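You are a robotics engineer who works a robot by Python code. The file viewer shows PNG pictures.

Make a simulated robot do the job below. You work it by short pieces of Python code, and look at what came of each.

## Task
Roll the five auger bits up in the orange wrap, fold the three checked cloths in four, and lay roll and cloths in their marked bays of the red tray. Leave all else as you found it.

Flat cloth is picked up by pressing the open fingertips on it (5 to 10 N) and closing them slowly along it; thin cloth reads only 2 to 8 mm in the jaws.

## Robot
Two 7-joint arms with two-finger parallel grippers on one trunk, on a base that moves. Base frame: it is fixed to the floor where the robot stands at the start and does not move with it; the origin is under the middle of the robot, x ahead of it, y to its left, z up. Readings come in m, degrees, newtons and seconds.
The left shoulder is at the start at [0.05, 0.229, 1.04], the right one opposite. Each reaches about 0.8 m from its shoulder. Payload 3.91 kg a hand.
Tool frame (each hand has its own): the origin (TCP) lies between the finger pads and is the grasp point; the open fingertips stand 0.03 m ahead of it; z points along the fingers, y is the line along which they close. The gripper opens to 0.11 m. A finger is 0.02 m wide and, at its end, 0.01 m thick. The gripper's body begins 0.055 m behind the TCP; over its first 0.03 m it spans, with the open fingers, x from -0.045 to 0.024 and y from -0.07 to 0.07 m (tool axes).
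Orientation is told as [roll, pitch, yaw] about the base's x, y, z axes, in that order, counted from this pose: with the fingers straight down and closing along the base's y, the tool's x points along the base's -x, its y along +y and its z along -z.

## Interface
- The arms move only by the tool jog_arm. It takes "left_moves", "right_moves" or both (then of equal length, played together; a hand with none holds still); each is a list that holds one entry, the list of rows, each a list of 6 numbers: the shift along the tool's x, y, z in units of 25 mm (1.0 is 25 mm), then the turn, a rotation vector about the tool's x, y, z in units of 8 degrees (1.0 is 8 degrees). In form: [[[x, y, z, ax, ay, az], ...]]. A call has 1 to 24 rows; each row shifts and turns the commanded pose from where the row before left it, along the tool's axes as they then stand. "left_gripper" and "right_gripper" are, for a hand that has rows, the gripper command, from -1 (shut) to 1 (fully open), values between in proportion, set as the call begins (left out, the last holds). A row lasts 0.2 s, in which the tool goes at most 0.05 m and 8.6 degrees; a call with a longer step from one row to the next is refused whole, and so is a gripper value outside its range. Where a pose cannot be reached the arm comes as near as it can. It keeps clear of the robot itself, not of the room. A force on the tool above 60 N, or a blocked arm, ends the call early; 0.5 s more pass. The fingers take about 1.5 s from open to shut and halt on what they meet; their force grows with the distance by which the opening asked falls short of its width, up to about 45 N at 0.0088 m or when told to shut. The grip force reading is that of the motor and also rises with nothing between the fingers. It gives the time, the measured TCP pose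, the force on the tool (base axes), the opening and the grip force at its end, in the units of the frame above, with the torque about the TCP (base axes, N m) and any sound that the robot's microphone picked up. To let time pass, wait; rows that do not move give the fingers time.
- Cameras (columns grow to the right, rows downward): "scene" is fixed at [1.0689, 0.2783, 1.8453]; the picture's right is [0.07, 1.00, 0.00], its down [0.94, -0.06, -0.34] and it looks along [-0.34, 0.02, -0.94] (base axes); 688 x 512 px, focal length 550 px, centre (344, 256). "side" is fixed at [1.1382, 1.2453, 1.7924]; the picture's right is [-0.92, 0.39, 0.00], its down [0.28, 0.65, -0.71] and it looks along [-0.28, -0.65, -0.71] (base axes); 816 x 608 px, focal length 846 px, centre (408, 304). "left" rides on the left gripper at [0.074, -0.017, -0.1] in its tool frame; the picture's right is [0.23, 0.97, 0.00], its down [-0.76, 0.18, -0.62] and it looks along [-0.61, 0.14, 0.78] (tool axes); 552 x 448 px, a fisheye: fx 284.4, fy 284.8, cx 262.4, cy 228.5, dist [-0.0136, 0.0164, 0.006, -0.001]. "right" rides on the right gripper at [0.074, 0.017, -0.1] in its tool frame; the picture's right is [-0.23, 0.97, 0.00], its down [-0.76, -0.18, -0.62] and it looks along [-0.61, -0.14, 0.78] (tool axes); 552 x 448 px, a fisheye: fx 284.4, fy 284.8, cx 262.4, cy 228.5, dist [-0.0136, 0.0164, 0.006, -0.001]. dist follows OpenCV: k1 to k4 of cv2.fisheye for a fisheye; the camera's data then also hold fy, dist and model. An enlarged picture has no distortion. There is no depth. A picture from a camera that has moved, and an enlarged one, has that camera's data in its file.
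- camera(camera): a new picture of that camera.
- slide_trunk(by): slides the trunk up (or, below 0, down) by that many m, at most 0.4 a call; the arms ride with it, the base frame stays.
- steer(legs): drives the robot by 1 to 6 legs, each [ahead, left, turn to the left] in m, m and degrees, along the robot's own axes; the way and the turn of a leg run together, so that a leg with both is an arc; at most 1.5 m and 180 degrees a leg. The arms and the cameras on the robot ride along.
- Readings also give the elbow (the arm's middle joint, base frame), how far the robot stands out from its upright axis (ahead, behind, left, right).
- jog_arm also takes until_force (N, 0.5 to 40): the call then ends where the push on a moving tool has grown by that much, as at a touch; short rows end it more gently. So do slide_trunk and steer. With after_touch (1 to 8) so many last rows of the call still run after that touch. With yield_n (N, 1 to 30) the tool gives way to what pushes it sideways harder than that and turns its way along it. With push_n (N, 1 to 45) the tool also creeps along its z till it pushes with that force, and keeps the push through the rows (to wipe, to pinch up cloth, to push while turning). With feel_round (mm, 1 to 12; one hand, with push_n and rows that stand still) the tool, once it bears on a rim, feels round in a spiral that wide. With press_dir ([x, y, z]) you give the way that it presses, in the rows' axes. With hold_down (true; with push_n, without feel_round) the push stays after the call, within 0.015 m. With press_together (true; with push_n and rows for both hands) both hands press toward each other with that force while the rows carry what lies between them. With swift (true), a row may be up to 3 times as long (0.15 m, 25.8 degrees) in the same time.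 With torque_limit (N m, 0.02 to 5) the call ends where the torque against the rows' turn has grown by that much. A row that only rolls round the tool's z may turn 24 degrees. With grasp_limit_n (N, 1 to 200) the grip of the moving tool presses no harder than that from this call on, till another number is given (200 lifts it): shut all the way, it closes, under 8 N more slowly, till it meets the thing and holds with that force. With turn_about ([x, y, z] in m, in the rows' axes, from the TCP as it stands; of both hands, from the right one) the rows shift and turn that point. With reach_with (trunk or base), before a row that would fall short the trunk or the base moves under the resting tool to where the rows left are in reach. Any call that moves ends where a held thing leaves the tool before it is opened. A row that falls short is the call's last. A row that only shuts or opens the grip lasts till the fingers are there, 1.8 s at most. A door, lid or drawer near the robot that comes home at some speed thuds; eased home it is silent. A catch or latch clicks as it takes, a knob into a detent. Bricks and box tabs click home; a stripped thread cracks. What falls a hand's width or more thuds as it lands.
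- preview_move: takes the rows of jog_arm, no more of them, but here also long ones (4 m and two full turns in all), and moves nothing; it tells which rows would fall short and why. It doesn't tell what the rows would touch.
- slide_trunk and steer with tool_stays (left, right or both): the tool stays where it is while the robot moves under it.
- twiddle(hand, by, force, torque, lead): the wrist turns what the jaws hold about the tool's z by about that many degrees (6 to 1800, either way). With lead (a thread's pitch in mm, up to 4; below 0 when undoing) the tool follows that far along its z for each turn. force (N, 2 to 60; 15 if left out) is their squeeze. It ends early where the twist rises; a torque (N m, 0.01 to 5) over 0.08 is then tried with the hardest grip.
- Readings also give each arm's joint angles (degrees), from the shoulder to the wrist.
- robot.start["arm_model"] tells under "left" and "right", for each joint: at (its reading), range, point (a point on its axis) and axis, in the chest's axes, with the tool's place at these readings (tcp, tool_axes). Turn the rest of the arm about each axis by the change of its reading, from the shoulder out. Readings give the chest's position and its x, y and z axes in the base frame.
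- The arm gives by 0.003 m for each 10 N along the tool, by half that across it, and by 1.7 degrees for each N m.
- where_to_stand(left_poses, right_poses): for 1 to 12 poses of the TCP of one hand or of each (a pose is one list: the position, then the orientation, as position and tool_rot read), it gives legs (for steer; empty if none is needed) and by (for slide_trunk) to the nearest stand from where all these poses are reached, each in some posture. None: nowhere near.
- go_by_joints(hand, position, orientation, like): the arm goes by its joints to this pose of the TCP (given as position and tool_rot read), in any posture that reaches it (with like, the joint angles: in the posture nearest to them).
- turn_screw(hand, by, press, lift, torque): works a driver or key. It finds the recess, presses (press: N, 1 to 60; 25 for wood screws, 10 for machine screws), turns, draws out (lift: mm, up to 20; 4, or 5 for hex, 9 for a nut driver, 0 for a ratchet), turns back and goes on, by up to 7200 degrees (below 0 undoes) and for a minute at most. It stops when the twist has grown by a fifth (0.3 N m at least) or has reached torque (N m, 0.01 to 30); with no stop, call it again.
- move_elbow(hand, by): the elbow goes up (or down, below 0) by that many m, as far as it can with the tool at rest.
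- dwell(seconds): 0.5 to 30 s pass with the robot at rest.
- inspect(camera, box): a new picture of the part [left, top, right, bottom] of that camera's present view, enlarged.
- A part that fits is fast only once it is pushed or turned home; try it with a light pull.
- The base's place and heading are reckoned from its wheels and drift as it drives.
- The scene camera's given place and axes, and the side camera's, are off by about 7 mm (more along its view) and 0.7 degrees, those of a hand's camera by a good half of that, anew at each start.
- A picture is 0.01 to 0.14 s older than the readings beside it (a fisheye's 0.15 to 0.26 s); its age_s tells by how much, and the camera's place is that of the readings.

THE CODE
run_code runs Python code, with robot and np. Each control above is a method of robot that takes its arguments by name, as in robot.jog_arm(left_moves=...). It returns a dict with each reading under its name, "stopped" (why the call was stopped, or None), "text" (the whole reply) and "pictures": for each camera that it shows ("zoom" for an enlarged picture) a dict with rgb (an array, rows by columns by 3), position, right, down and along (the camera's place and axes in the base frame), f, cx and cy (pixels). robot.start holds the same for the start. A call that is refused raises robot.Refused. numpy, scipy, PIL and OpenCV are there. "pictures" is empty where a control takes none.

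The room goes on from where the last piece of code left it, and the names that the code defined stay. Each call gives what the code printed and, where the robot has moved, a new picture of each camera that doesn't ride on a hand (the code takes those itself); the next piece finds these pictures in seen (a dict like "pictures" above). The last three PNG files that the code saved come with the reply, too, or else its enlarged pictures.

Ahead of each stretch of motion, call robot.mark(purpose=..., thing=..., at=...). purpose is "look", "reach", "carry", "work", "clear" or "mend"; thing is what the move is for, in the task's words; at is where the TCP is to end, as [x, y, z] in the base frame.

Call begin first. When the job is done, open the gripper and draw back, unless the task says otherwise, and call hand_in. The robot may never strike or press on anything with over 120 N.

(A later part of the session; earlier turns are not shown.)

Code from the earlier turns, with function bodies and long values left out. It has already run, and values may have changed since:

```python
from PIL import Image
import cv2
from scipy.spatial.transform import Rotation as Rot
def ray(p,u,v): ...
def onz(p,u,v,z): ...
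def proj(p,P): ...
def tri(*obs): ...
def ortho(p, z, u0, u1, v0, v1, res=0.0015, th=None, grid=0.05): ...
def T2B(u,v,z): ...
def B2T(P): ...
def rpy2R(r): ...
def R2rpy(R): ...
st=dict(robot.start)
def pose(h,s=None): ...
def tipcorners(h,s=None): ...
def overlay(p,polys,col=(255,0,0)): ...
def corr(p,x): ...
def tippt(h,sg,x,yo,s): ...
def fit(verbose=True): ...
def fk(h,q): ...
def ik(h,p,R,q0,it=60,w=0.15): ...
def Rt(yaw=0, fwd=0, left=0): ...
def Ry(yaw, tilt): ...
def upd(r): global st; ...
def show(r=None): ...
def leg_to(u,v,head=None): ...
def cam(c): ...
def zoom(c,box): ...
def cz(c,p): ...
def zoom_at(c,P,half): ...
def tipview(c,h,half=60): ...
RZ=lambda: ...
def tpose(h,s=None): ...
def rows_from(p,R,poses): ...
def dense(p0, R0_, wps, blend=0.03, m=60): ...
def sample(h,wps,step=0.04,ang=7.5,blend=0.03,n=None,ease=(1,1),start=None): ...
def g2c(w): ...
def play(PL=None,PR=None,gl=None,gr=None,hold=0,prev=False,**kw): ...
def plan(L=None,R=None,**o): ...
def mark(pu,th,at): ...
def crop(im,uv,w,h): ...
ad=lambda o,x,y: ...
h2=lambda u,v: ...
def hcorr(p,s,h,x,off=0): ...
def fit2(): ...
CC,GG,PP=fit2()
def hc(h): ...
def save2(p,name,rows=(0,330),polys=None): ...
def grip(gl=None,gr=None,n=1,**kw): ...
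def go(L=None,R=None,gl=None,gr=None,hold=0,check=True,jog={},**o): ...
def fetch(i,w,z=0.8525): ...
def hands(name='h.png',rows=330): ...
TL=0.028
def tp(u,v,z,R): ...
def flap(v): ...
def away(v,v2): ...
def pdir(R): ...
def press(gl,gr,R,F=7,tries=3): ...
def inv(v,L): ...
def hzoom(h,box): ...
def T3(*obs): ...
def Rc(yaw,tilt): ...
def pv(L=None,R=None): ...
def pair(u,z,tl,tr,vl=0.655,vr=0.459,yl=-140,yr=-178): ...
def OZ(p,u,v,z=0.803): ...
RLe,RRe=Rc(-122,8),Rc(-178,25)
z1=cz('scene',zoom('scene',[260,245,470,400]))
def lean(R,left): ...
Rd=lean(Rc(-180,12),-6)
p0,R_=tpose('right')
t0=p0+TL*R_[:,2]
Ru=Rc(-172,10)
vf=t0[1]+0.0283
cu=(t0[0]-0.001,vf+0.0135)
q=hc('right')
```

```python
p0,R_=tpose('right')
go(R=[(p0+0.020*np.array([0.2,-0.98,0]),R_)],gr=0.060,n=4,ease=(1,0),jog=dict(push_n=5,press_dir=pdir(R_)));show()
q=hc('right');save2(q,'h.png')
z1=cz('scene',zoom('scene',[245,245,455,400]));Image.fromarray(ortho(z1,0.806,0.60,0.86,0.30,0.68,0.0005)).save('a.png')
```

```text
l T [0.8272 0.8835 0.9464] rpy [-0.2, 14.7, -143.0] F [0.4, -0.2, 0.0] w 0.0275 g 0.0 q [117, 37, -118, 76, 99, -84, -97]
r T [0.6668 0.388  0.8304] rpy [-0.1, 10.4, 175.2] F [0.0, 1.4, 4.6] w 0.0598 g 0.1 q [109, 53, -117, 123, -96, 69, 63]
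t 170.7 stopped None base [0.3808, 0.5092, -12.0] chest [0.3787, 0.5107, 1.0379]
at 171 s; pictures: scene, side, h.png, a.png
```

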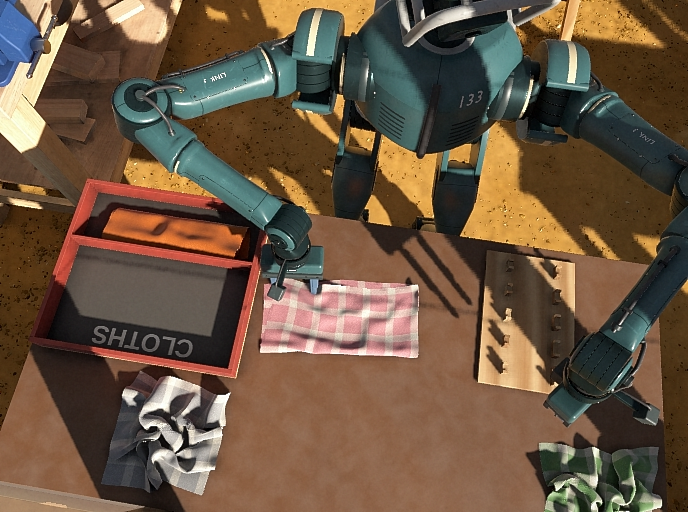

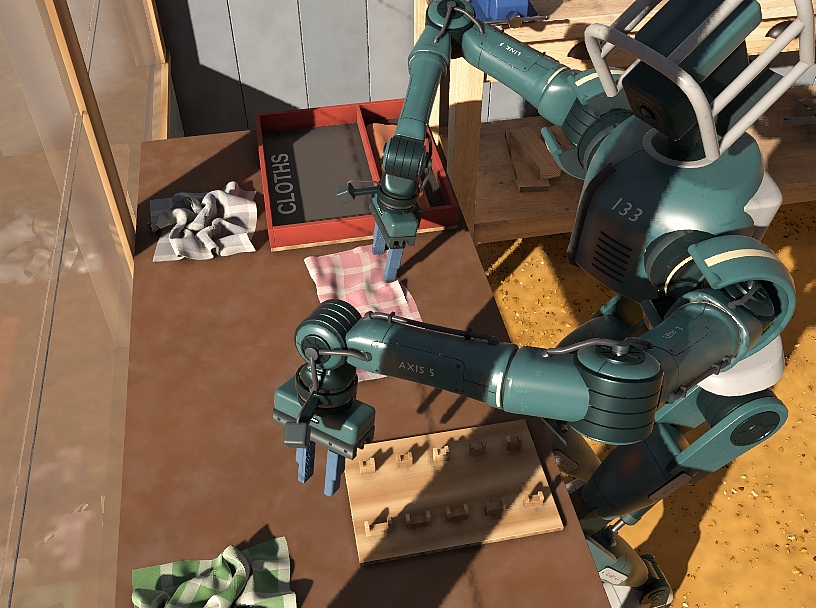

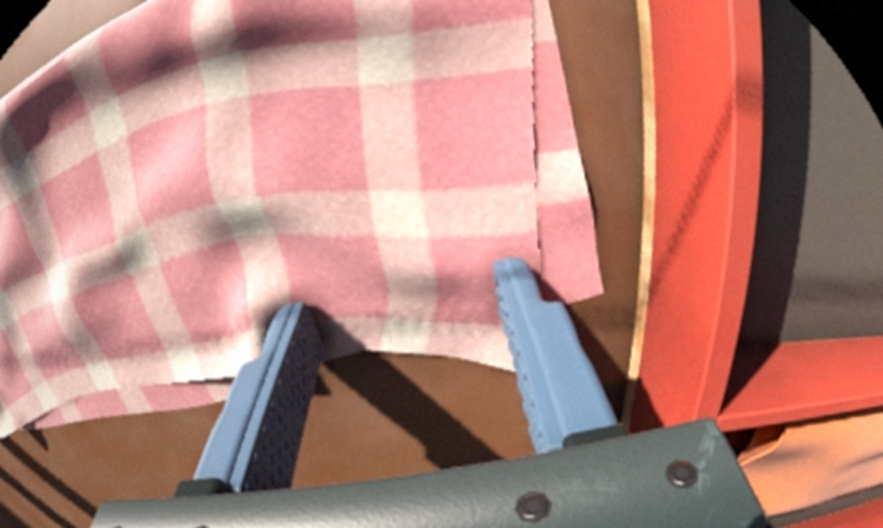

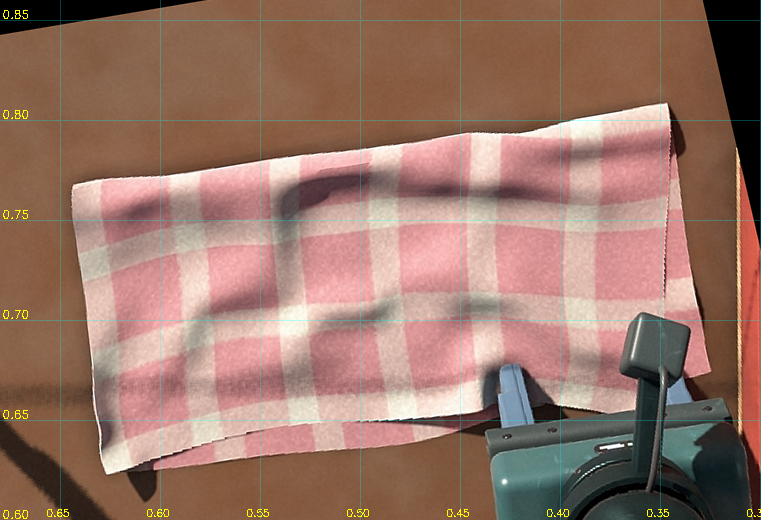

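```python
Rm=Rc(-172.3,0);cm=(0.7143,0.4865)
mark('reach','pink checked cloth',tp(*cm,0.804,Rm)[0])
p0,R_=tpose('right')
go(R=[(p0+[0,0,0.04],R_),tp(*cm,0.85,Rm),tp(*cm,0.810,Rm)],gr=0.055,step=0.022,blend=0.02)
press(None,0.055,Rm,F=7);show()
mark('work','pink checked cloth',tp(*cm,0.804,Rm)[0])
grip(gr=0,n=5,push_n=7,grasp_limit_n=30);show()
q=hc('right');save2(q,'h.png')
z1=cz('scene',zoom('scene',[245,245,455,400]));Image.fromarray(ortho(z1,0.806,0.60,0.86,0.30,0.68,0.0005)).save('a.png')
```

```text
l T [0.8272 0.8833 0.9466] rpy [-0.2, 14.7, -143.0] F [0.3, -0.4, -0.4] w 0.0275 g 0.0 q [117, 37, -118, 76, 99, -84, -97]
r T [0.7142 0.4849 0.8281] rpy [0.0, -0.1, 175.0] F [-1.0, -0.6, 5.3] w 0.0549 g 0.2 q [104, 29, -111, 99, -80, 74, 60]
t 173.9 stopped None base [0.3808, 0.5092, -12.0] chest [0.3787, 0.5106, 1.0379]
l T [0.827  0.8835 0.9466] rpy [-0.2, 14.7, -143.0] F [0.4, -0.5, -0.5] w 0.0275 g 0.0 q [117, 37, -118, 76, 99, -84, -97]
r T [0.7149 0.4859 0.8279] rpy [0.0, -0.1, 174.7] F [-0.7, 1.1, 6.1] w 0.0034 g 27.9 q [104, 29, -111, 99, -80, 74, 60]
t 176.9 stopped None base [0.3808, 0.5092, -12.0] chest [0.3786, 0.5107, 1.0378]
at 177 s; pictures: scene, side, h.png, a.png
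```

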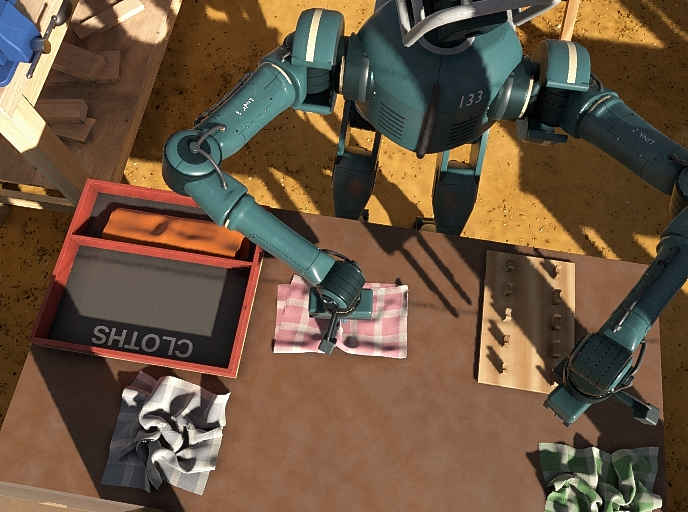

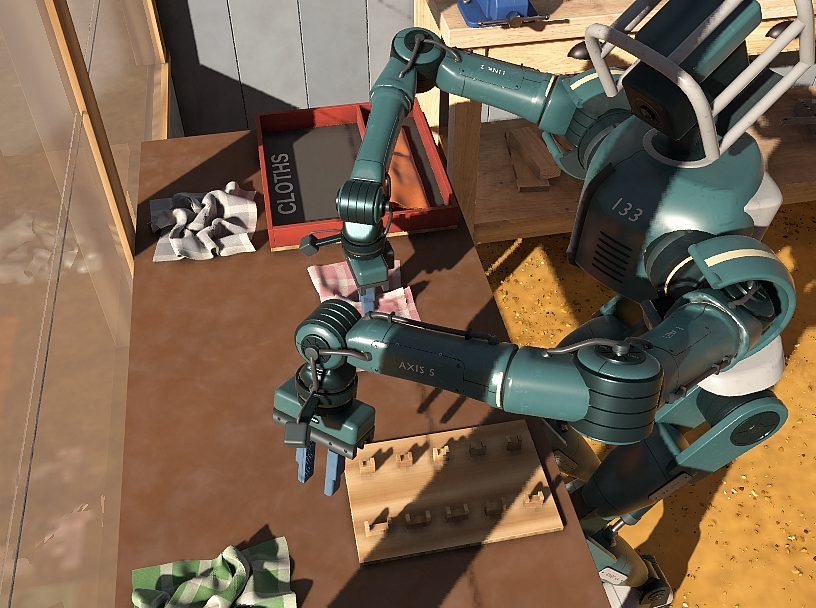

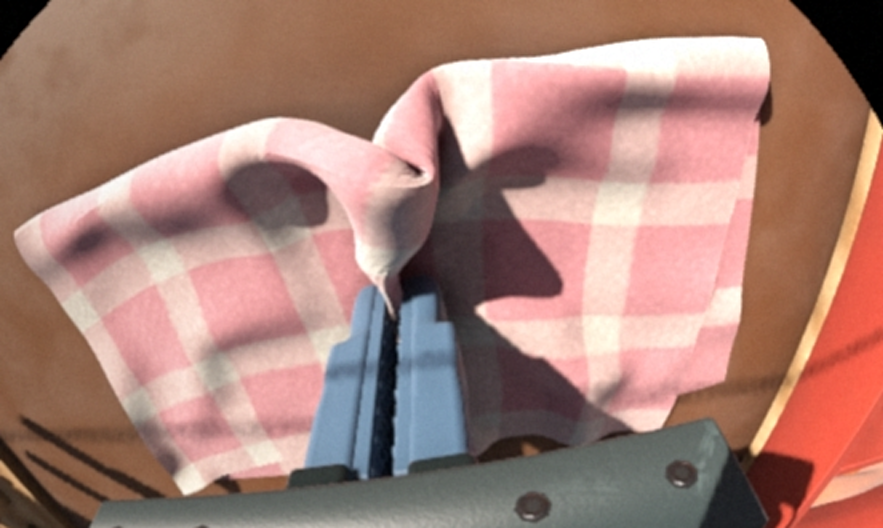

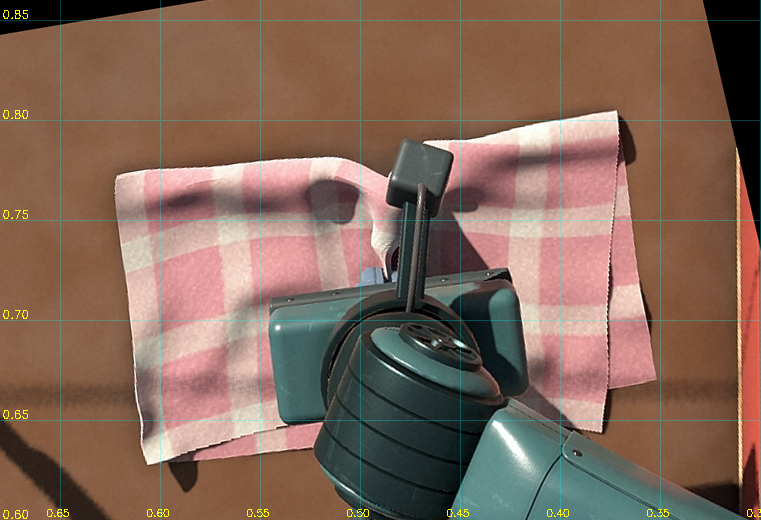

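```python
mark('carry','pink checked cloth',tp(0.75,0.36,1.03,Rc(-180,0))[0])
go(R=[tp(cm[0],cm[1],0.97,Rm),tp(0.74,0.40,1.03,Rc(-180,0))],step=0.025,blend=0.05,hold=2);show()
q=hc('right');save2(q,'h.png')
zs=cz('side',zoom('side',[260,120,460,330]));zc_=cz('scene',zoom('scene',[180,220,400,390]))
Image.fromarray(np.hstack([zs['rgb'][48:560,100:716],zc_['rgb']])).save('b.png')
```

```text
l T [0.8274 0.8835 0.9464] rpy [-0.2, 14.7, -143.0] F [0.4, -0.3, -0.4] w 0.0275 g 0.0 q [117, 37, -118, 76, 99, -84, -97]
r T [0.7401 0.4006 1.0552] rpy [0.4, -0.1, 167.5] F [-0.5, 0.2, -0.4] w 0.0032 g 26.9 q [123, 36, -101, 84, -64, 102, 49]
t 180.0 stopped None base [0.3808, 0.5092, -12.0] chest [0.379, 0.5105, 1.0375]
at 180 s; pictures: scene, side, h.png, b.png
```

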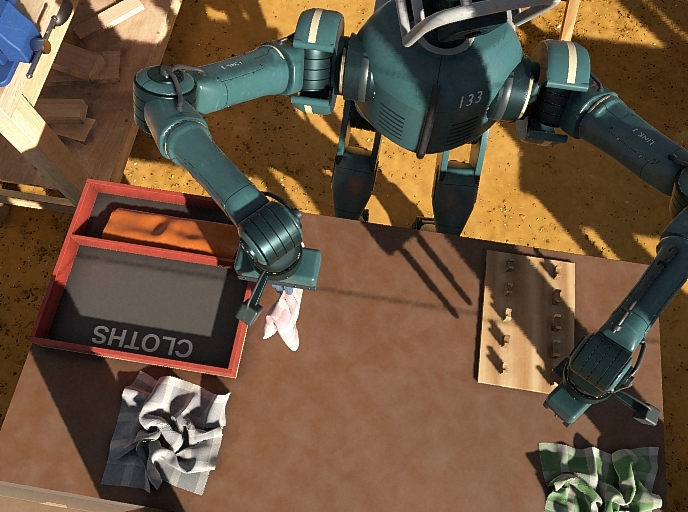

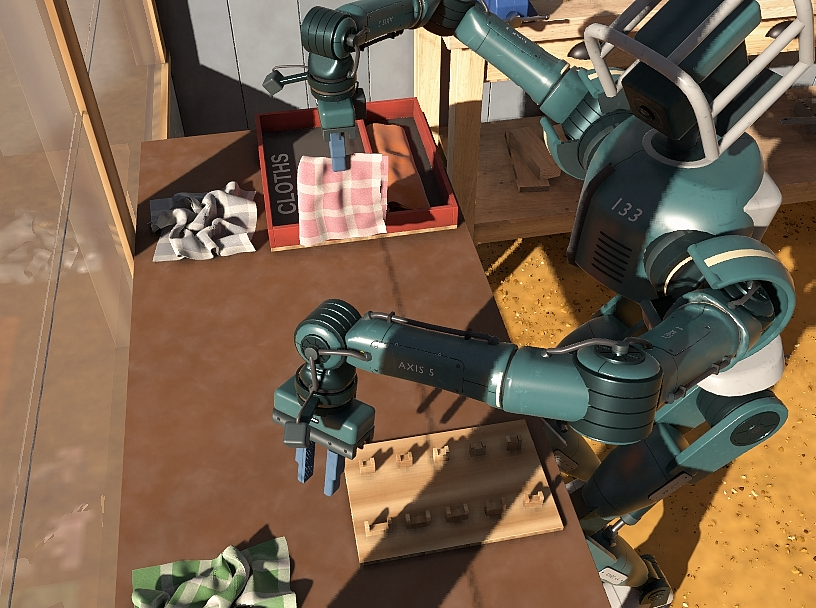

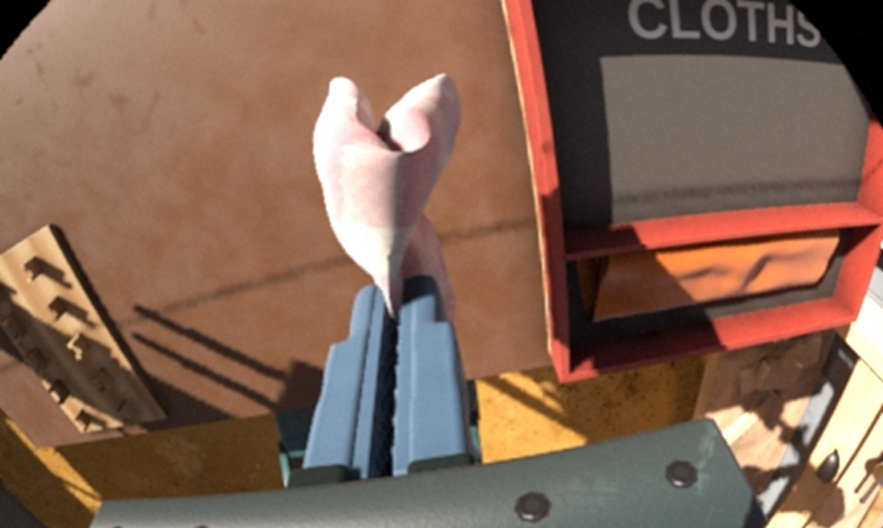

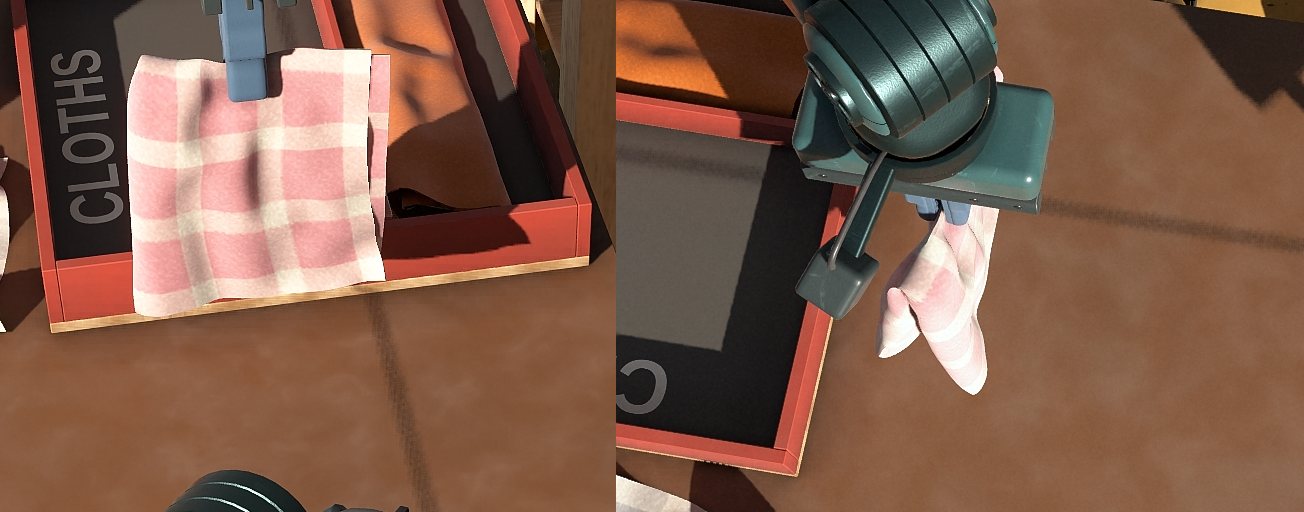

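```python
def Rl(a,yaw=-179.5): return lean(Rc(yaw,0),a)
U=0.761
W=[tp(U,0.10,1.01,Rl(-15)),tp(U,0.0,0.97,Rl(-30)),tp(U,0.012,0.918,Rl(-38)),tp(U,0.065,0.868,Rl(-43)),tp(U,0.098,0.836,Rl(-45))]
mark('carry','pink checked cloth',W[-1][0])
go(R=W[:2],step=0.04,blend=0.05)
go(R=W[2:],step=0.016,blend=0.02);show()
q=hc('right');save2(q,'h.png')
zs=cz('side',zoom('side',[240,70,440,260]));zc_=cz('scene',zoom('scene',[25,220,265,390]))
Image.fromarray(np.hstack([zs['rgb'][48:560,100:716],zc_['rgb']])).save('b.png')
```

```text
l T [0.8274 0.8833 0.9464] rpy [-0.3, 14.7, -143.0] F [0.4, -0.5, -0.3] w 0.0275 g 0.0 q [117, 37, -118, 76, 99, -84, -97]
r T [0.7602 0.1184 0.8551] rpy [45.1, 0.0, 167.7] F [2.4, -1.8, -0.7] w 0.0032 g 27.3 q [108, 53, -125, 89, -116, 96, 36]
t 186.2 stopped None base [0.3808, 0.5092, -12.0] chest [0.3788, 0.5103, 1.0376]
at 186 s; pictures: scene, side, h.png, b.png
```

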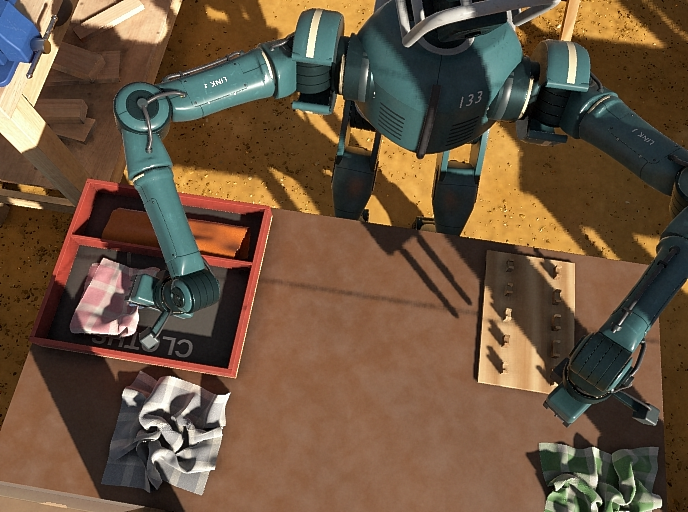

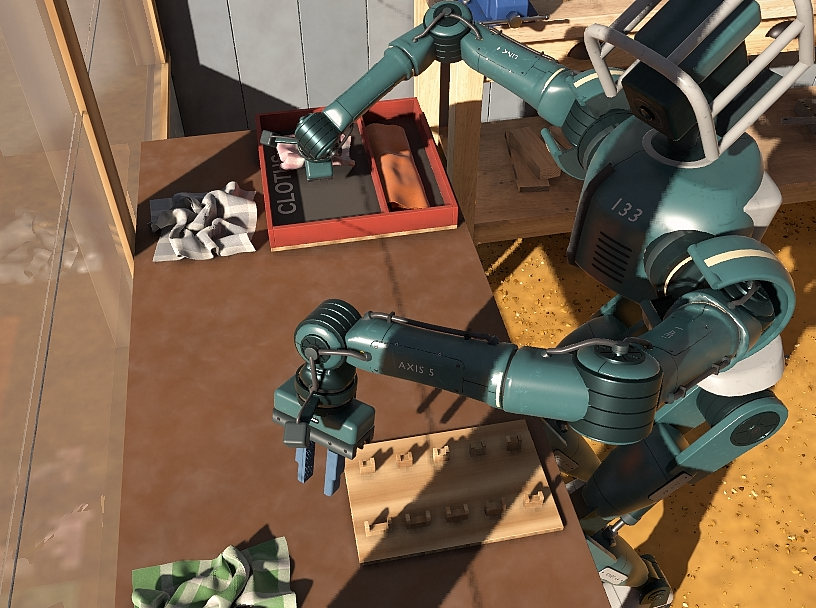

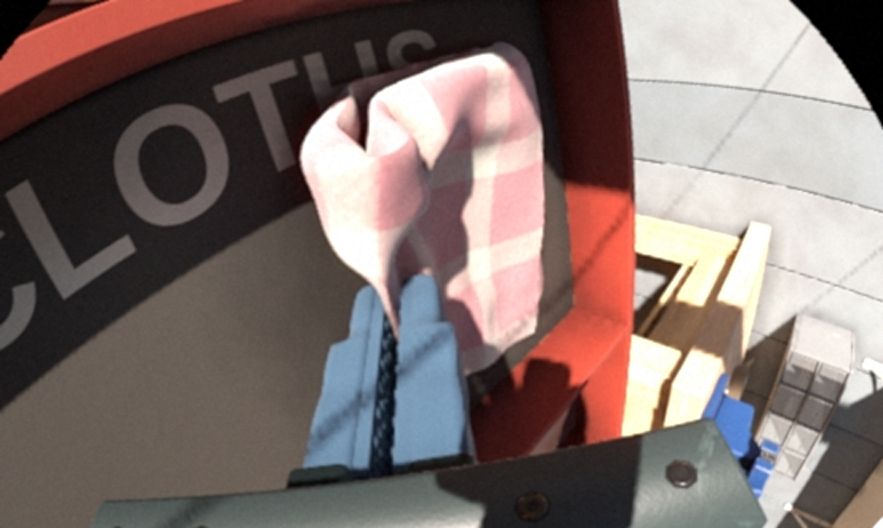

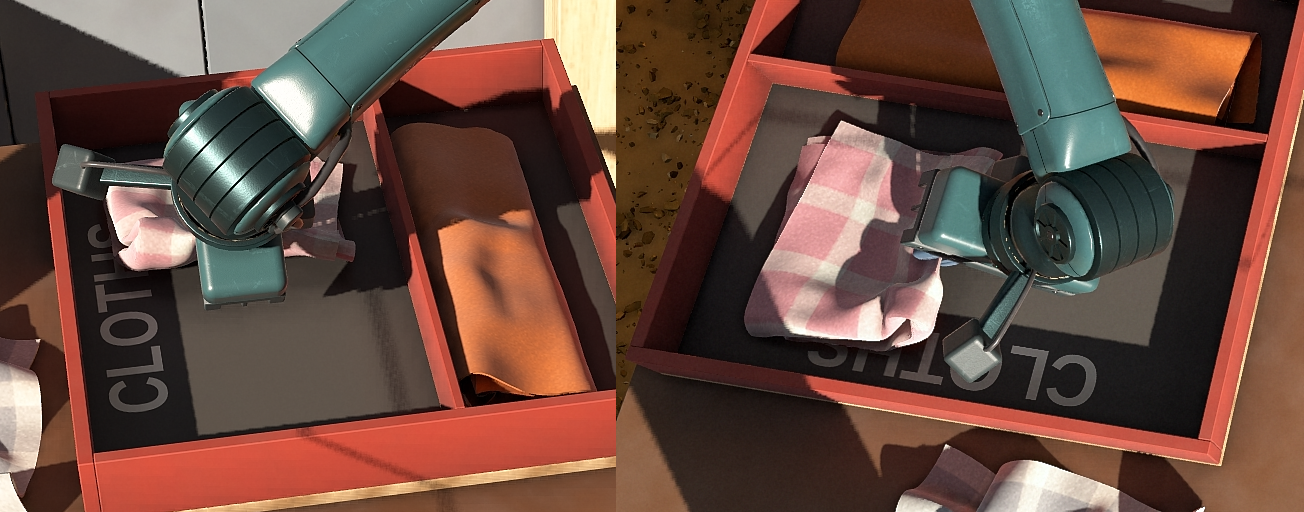

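```python
mark('clear','pink checked cloth',tp(U,0.20,0.90,Rl(-20))[0])
go(R=[tp(U,0.100,0.834,Rl(-45))],gr=0.022,n=1,hold=1)
go(R=[tp(U,0.135,0.845,Rl(-42)),tp(U,0.19,0.895,Rl(-20))],step=0.02,blend=0.015);show()
q=hc('right');save2(q,'h.png')
zs=cz('side',zoom('side',[240,70,440,260]));zc_=cz('scene',zoom('scene',[25,220,265,390]))
Image.fromarray(np.hstack([zs['rgb'][48:560,100:716],zc_['rgb']])).save('b.png')
Image.fromarray(ortho(zc_,0.822,0.64,0.87,-0.07,0.20,0.0005)).save('a.png')
```

```text
l T [0.8274 0.8833 0.9463] rpy [-0.3, 14.7, -143.0] F [0.4, -0.6, -0.2] w 0.0275 g 0.0 q [117, 37, -118, 76, 99, -84, -97]
r T [0.761 0.199 0.922] rpy [19.7, -0.3, 167.3] F [1.0, -0.6, -0.6] w 0.0223 g 0.0 q [114, 54, -113, 89, -93, 98, 32]
t 188.5 stopped None base [0.3808, 0.5092, -12.0] chest [0.3788, 0.5104, 1.0376]
at 189 s; pictures: scene, side, h.png, b.png, a.png
```

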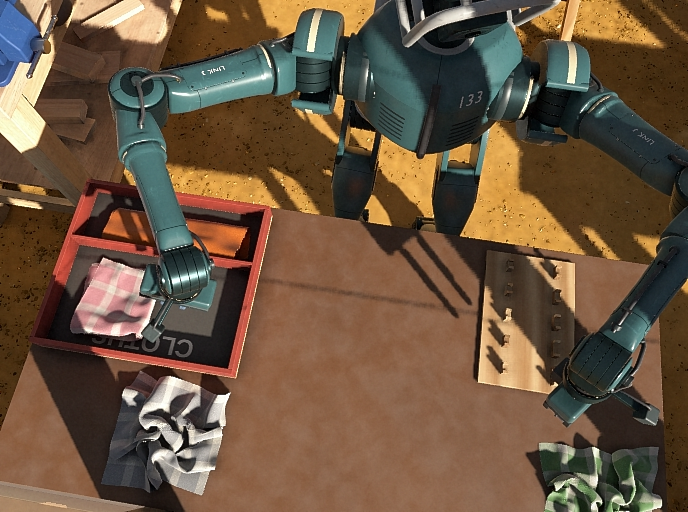

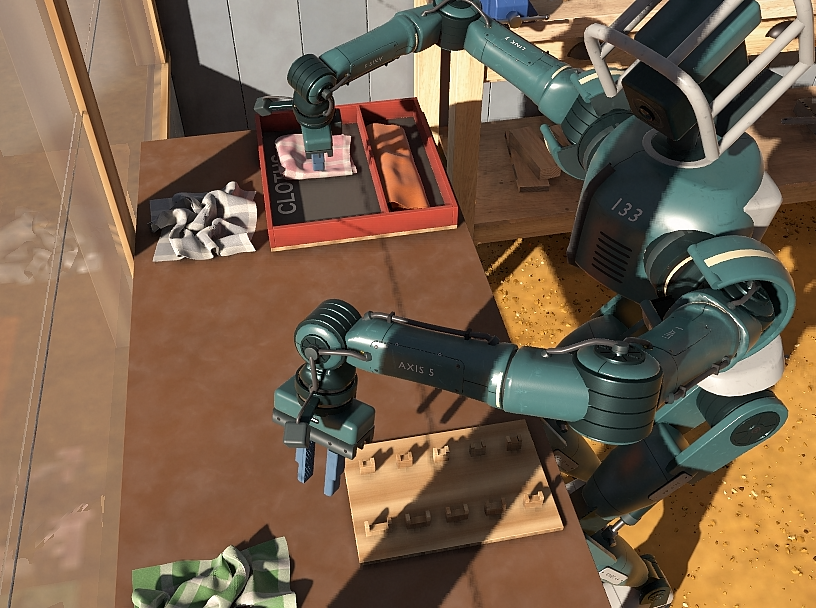

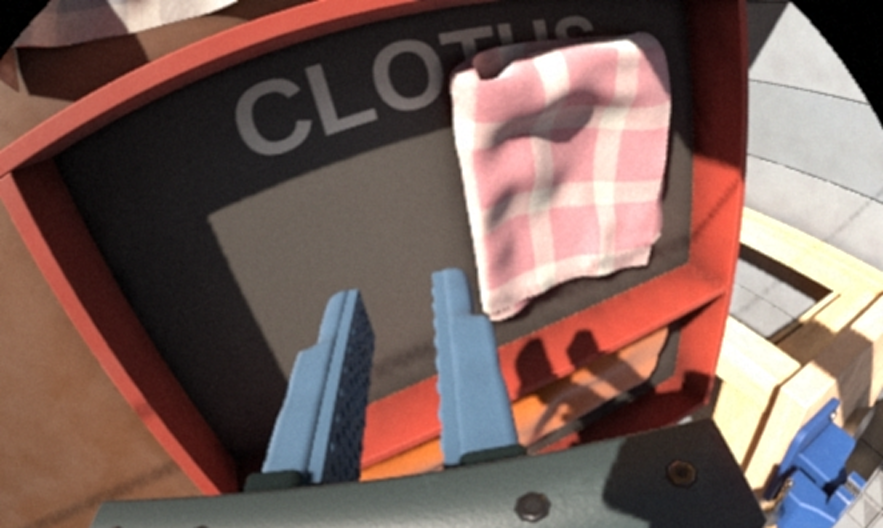

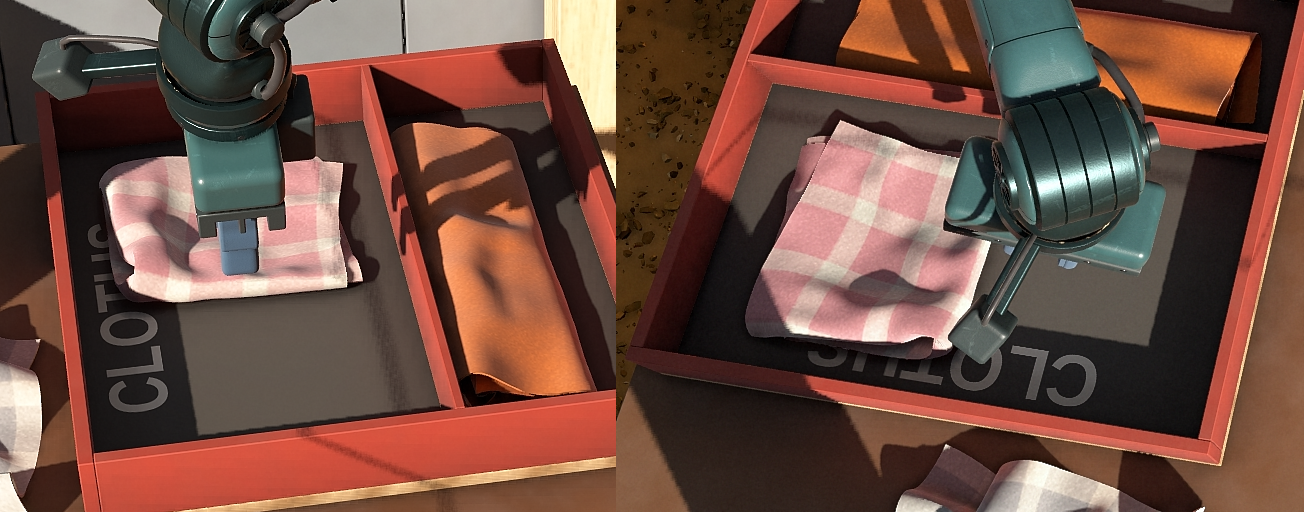

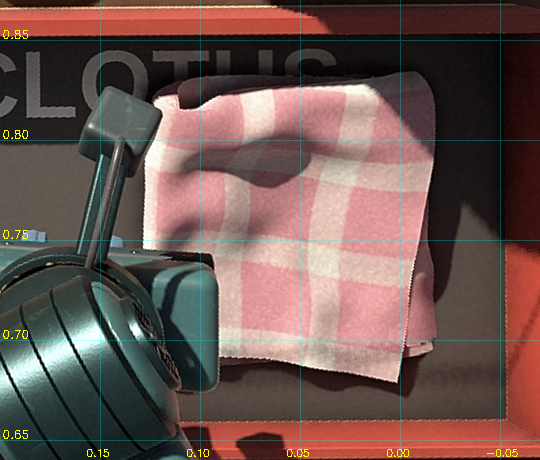

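```python
mark('reach','green checked cloth',tp(0.83,0.67,0.93,Rc(-175,30))[0])
go(R=[tp(0.77,0.32,0.93,Rc(-180,8)),tp(0.82,0.66,0.93,Rc(-180,30))],gr=0.034,step=0.045,blend=0.04);show()
Hg={h:hc(h) for h in('left','right')}
zg_l=hzoom('left',[120,0,400,190]);zg_c=cz('scene',zoom('scene',[525,415,680,512]));zg_s=cz('side',zoom('side',[120,510,310,608]))
Image.fromarray(np.hstack([zg_l['rgb'][20:532],zg_c['rgb']])).save('a.png');Image.fromarray(zg_s['rgb']).save('b.png')
zs=cz('side',zoom('side',[260,110,380,200]));zc_=cz('scene',zoom('scene',[55,245,175,345]))
Image.fromarray(np.hstack([zs['rgb'][48:560,:],zc_['rgb']])).resize((1128,384)).save('h.png')
```

```text
l T [0.8274 0.8832 0.9465] rpy [-0.3, 14.7, -143.0] F [0.5, -0.8, -0.3] w 0.0275 g 0.1 q [117, 37, -118, 76, 99, -84, -97]
r T [0.8054 0.6612 0.9527] rpy [0.3, 30.1, 167.6] F [-0.2, -0.6, 0.0] w 0.0343 g 0.1 q [110, -1, -103, 74, -96, 76, 77]
t 191.4 stopped None base [0.3808, 0.5092, -12.0] chest [0.3788, 0.5103, 1.0379]
at 191 s; pictures: scene, side, a.png, b.png, h.png
```

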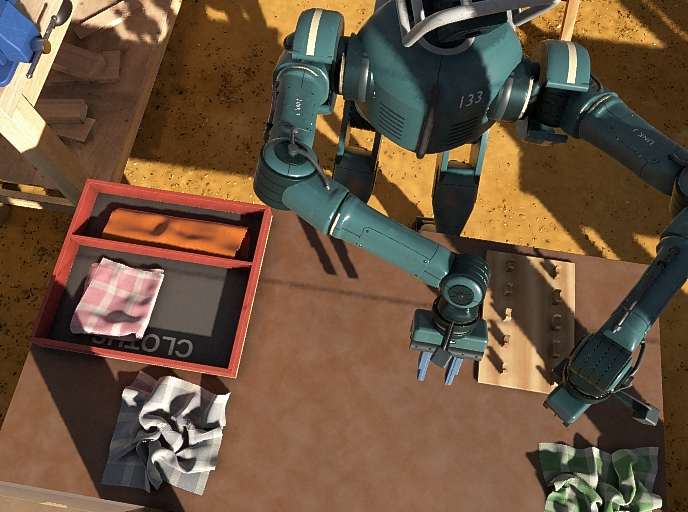

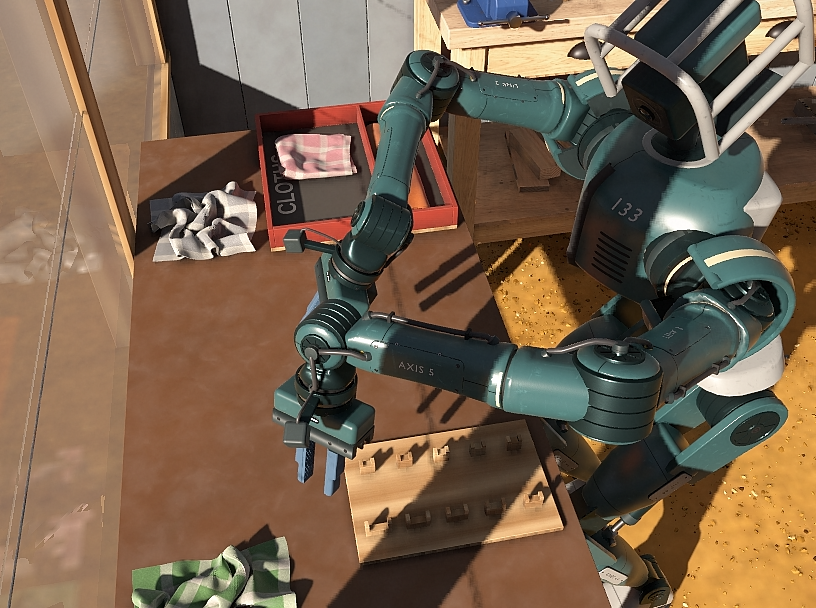

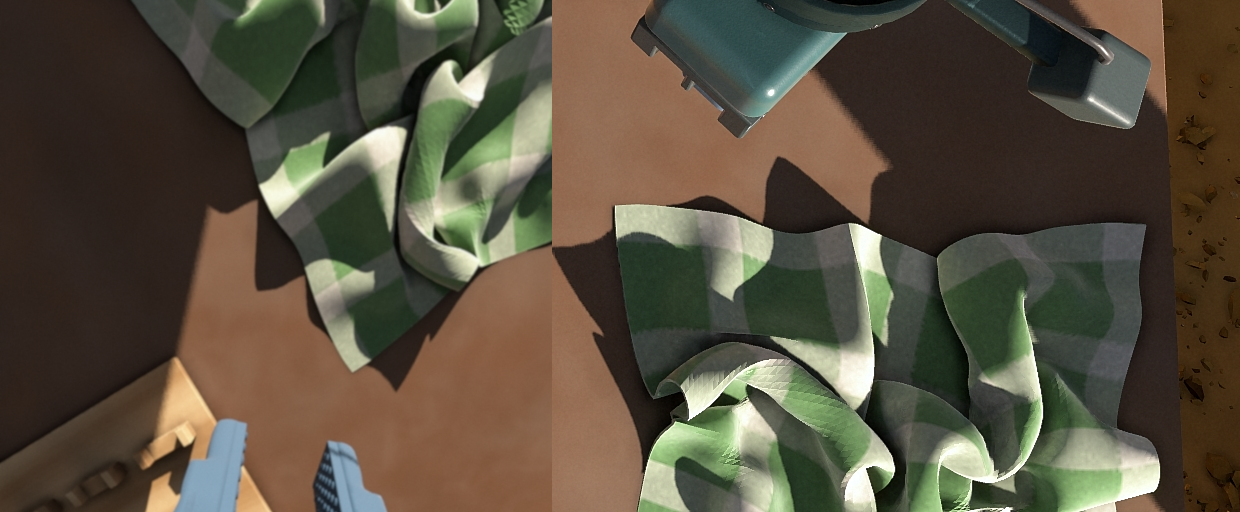

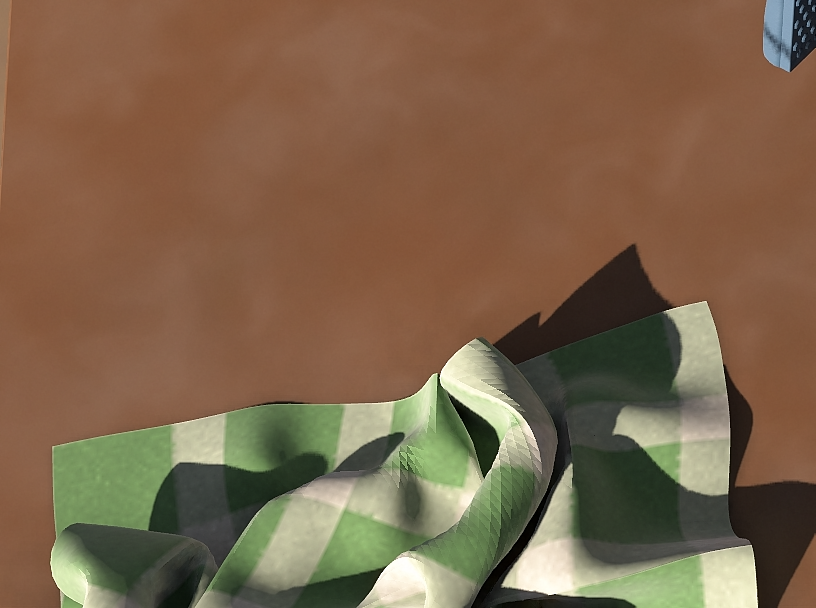

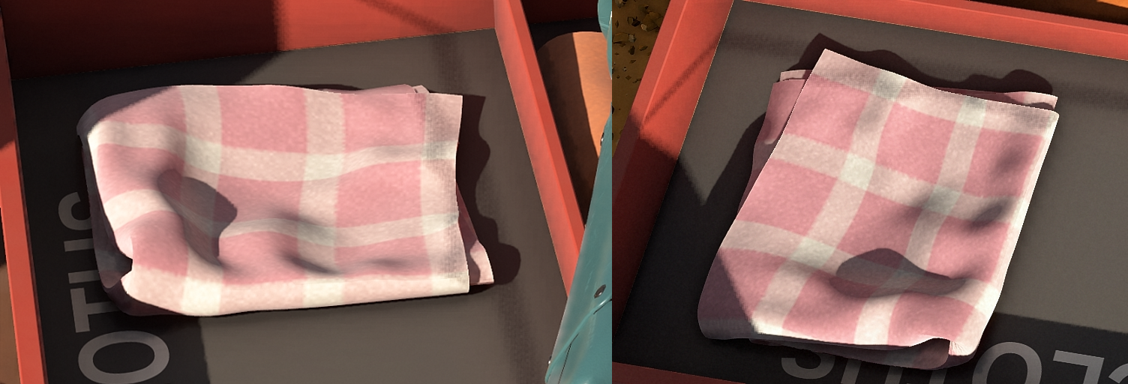

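```python
print('pink far fold',T3((zs,173,392),(zc_,448,451)),'near corner',T3((zs,616,176),(zc_,283,65)))
print('green NR',T3((zg_c,63,205),(zg_s,706,301),(zg_l,353,392)))
for z in(0.803,0.815): print('green NL at',z,OZ(zg_c,594,225,z))
lg=leg_to(0.275,0.755,head=st['robot x, y, heading'][2]);print(lg)
mark('reach','green checked cloth',(0.845,1.056,0.946))
r=upd(robot.steer(legs=[lg]));show()
s3=dict(st)
Hg2={h:hc(h) for h in('left','right')}
Image.fromarray(cv2.resize(np.hstack([Hg2['left']['rgb'][:330],Hg2['right']['rgb'][:330]]),None,fx=1.4,fy=1.4,interpolation=cv2.INTER_CUBIC)).save('h.png')
```

```text
pink far fold (array([0.8189, 0.1162, 0.84  ]), np.float64(0.0012)) near corner (array([0.6789, 0.0005, 0.82  ]), np.float64(0.0003))
green NR (array([0.8848, 0.8815, 0.8031]), np.float64(0.0015))
green NL at 0.803 [0.8559 1.0984 0.803 ]
green NL at 0.815 [0.8573 1.0918 0.815 ]
[0.01890466686358317, 0.17384127587670323, 0.0]
l T [0.843  1.057  0.9465] rpy [-0.2, 14.7, -142.9] F [0.3, -0.4, -0.1] w 0.0275 g 0.1 q [117, 37, -118, 76, 99, -84, -97]
r T [0.8216 0.8344 0.9528] rpy [0.2, 30.1, 167.7] F [0.7, -0.8, -0.3] w 0.0343 g 0.1 q [110, -1, -103, 74, -96, 76, 77]
t 193.6 stopped None base [0.4332, 0.6745, -11.8] chest [0.4329, 0.6752, 1.0378]
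at 194 s; pictures: scene, side, h.png
```

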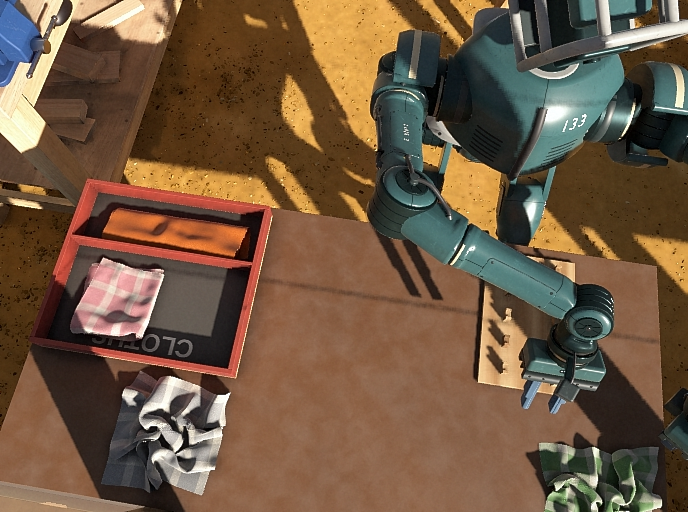

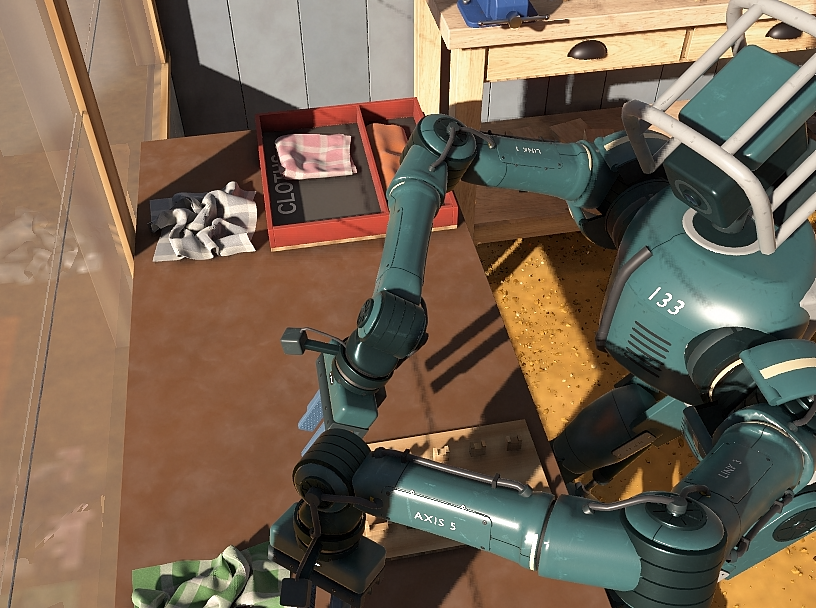

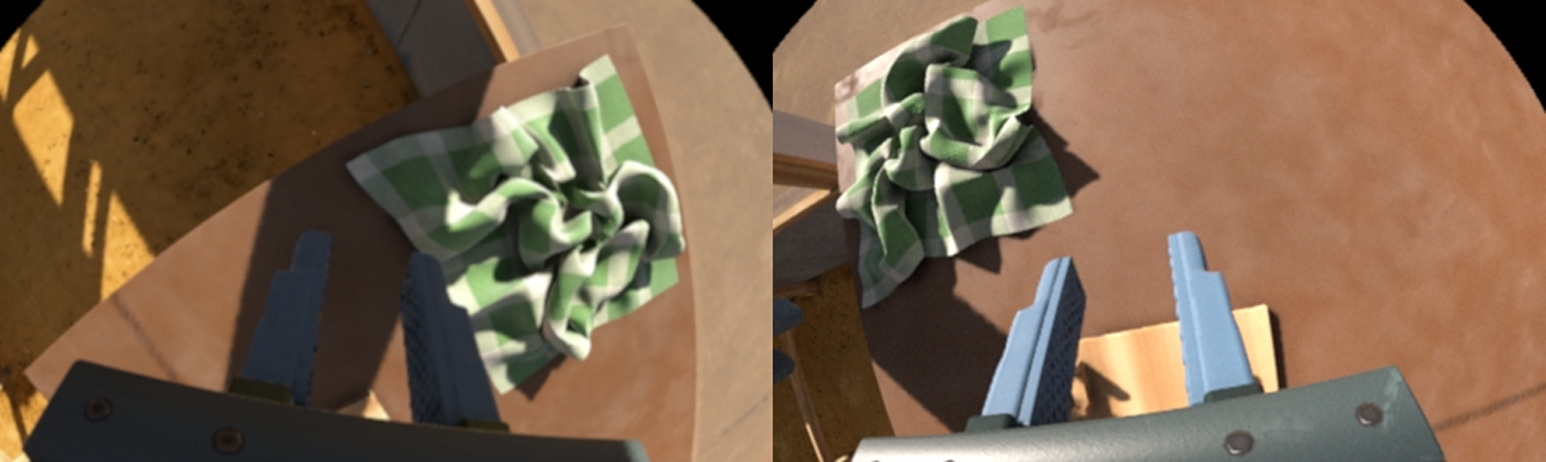

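```python
L_,R_c=Hg2['left'],Hg2['right'];k=lambda u,v:(u/1.4-0.14,v/1.4-0.14)
print('NL',T3((L_,*k(346,164)),(R_c,*k(92,306))),T3((L_,*k(346,164)),(zg_c,594,225)),OZ(L_,*k(346,164),0.803))
print('NR',T3((L_,*k(503,393)),(R_c,*k(299,213))),OZ(R_c,*k(299,213),0.803),OZ(L_,*k(503,393),0.803))
print('rack fr',OZ(R_c,*k(496,306),0.808),B2T(PP['r_fr'][0]))
TL_=0.0255
def tipc(h):
    p,R=pose(h);return [c-R[:,2]*(0.03-TL_) for c in tipcorners(h)]
z=cz('scene',zoom('scene',[505,365,585,425]));Image.fromarray(overlay(z,tipc('right'))).save('a.png')
Image.fromarray(np.hstack([ortho(L_,0.805,0.82,0.98,0.98,1.14,0.0004,grid=0.02),ortho(R_c,0.805,0.82,0.98,0.83,0.99,0.0004,grid=0.02)])).save('b.png')
```

```text
NL (array([0.8552, 1.095 , 0.8031]), np.float64(0.0018)) (array([0.8568, 1.095 , 0.8092]), np.float64(0.0002)) [0.8569 1.0949 0.803 ]
NR (array([0.8829, 0.882 , 0.8052]), np.float64(0.0033)) [0.8799 0.8826 0.803 ] [0.8865 0.8795 0.803 ]
rack fr [0.7917 0.7604 0.808 ] [0.7948 0.7606 0.8077]
at 194 s; pictures: a.png, b.png
```

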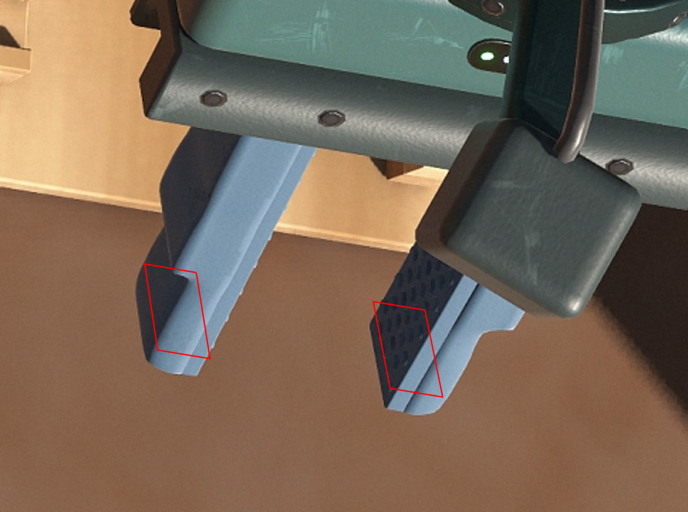

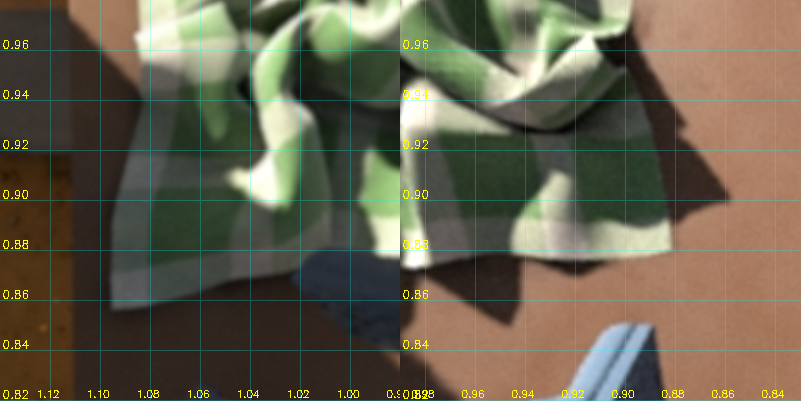

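```python
RL,RR=Rc(-131,8),Rc(-180,33)
gL=(0.857+0.009*0.757+0.001,1.095-0.009*0.653+0.001);gR=(0.896,0.892)
mark('reach','green checked cloth',tp(*gL,0.804,RL)[0])
go(L=[tp(*gL,0.86,RL),tp(*gL,0.808,RL)],R=[tp(gR[0]-0.01,gR[1]-0.003,0.86,RR),tp(*gR,0.809,RR)],gl=0.034,gr=0.034,step=0.02,blend=0.02)
press(0.034,0.034,Rc(-180,20),F=6);show()
p,q=hands('a.png')
mark('work','green checked cloth',tp(*gL,0.804,RL)[0])
grip(gl=0,gr=0,n=4,push_n=6,press_dir=pdir(Rc(-180,20)),grasp_limit_n=30);show()
p,q=hands()
```

```text
l T [0.8613 1.0865 0.8317] rpy [0.1, 8.4, -143.5] F [0.3, 1.2, 6.4] w 0.0335 g 0.0 q [103, 37, -118, 66, 99, -74, -105]
r T [0.8816 0.8925 0.8289] rpy [-0.1, 33.2, 167.1] F [0.5, -0.9, 4.1] w 0.0343 g 0.0 q [93, -18, -110, 42, -104, 63, 70]
t 196.9 stopped None base [0.4333, 0.6748, -11.8] chest [0.4322, 0.6754, 1.0383]
l T [0.8617 1.0854 0.8317] rpy [0.2, 8.1, -143.7] F [1.0, -0.6, 6.0] w 0.0019 g 27.1 q [102, 37, -117, 66, 100, -74, -106]
r T [0.8818 0.8928 0.8288] rpy [-0.2, 33.4, 167.2] F [-1.0, -0.9, 6.0] w 0.0019 g 27.9 q [93, -18, -110, 42, -104, 63, 70]
t 199.2 stopped None base [0.4332, 0.6747, -11.8] chest [0.4319, 0.6753, 1.0381]
at 199 s; pictures: scene, side, a.png, h.png
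```

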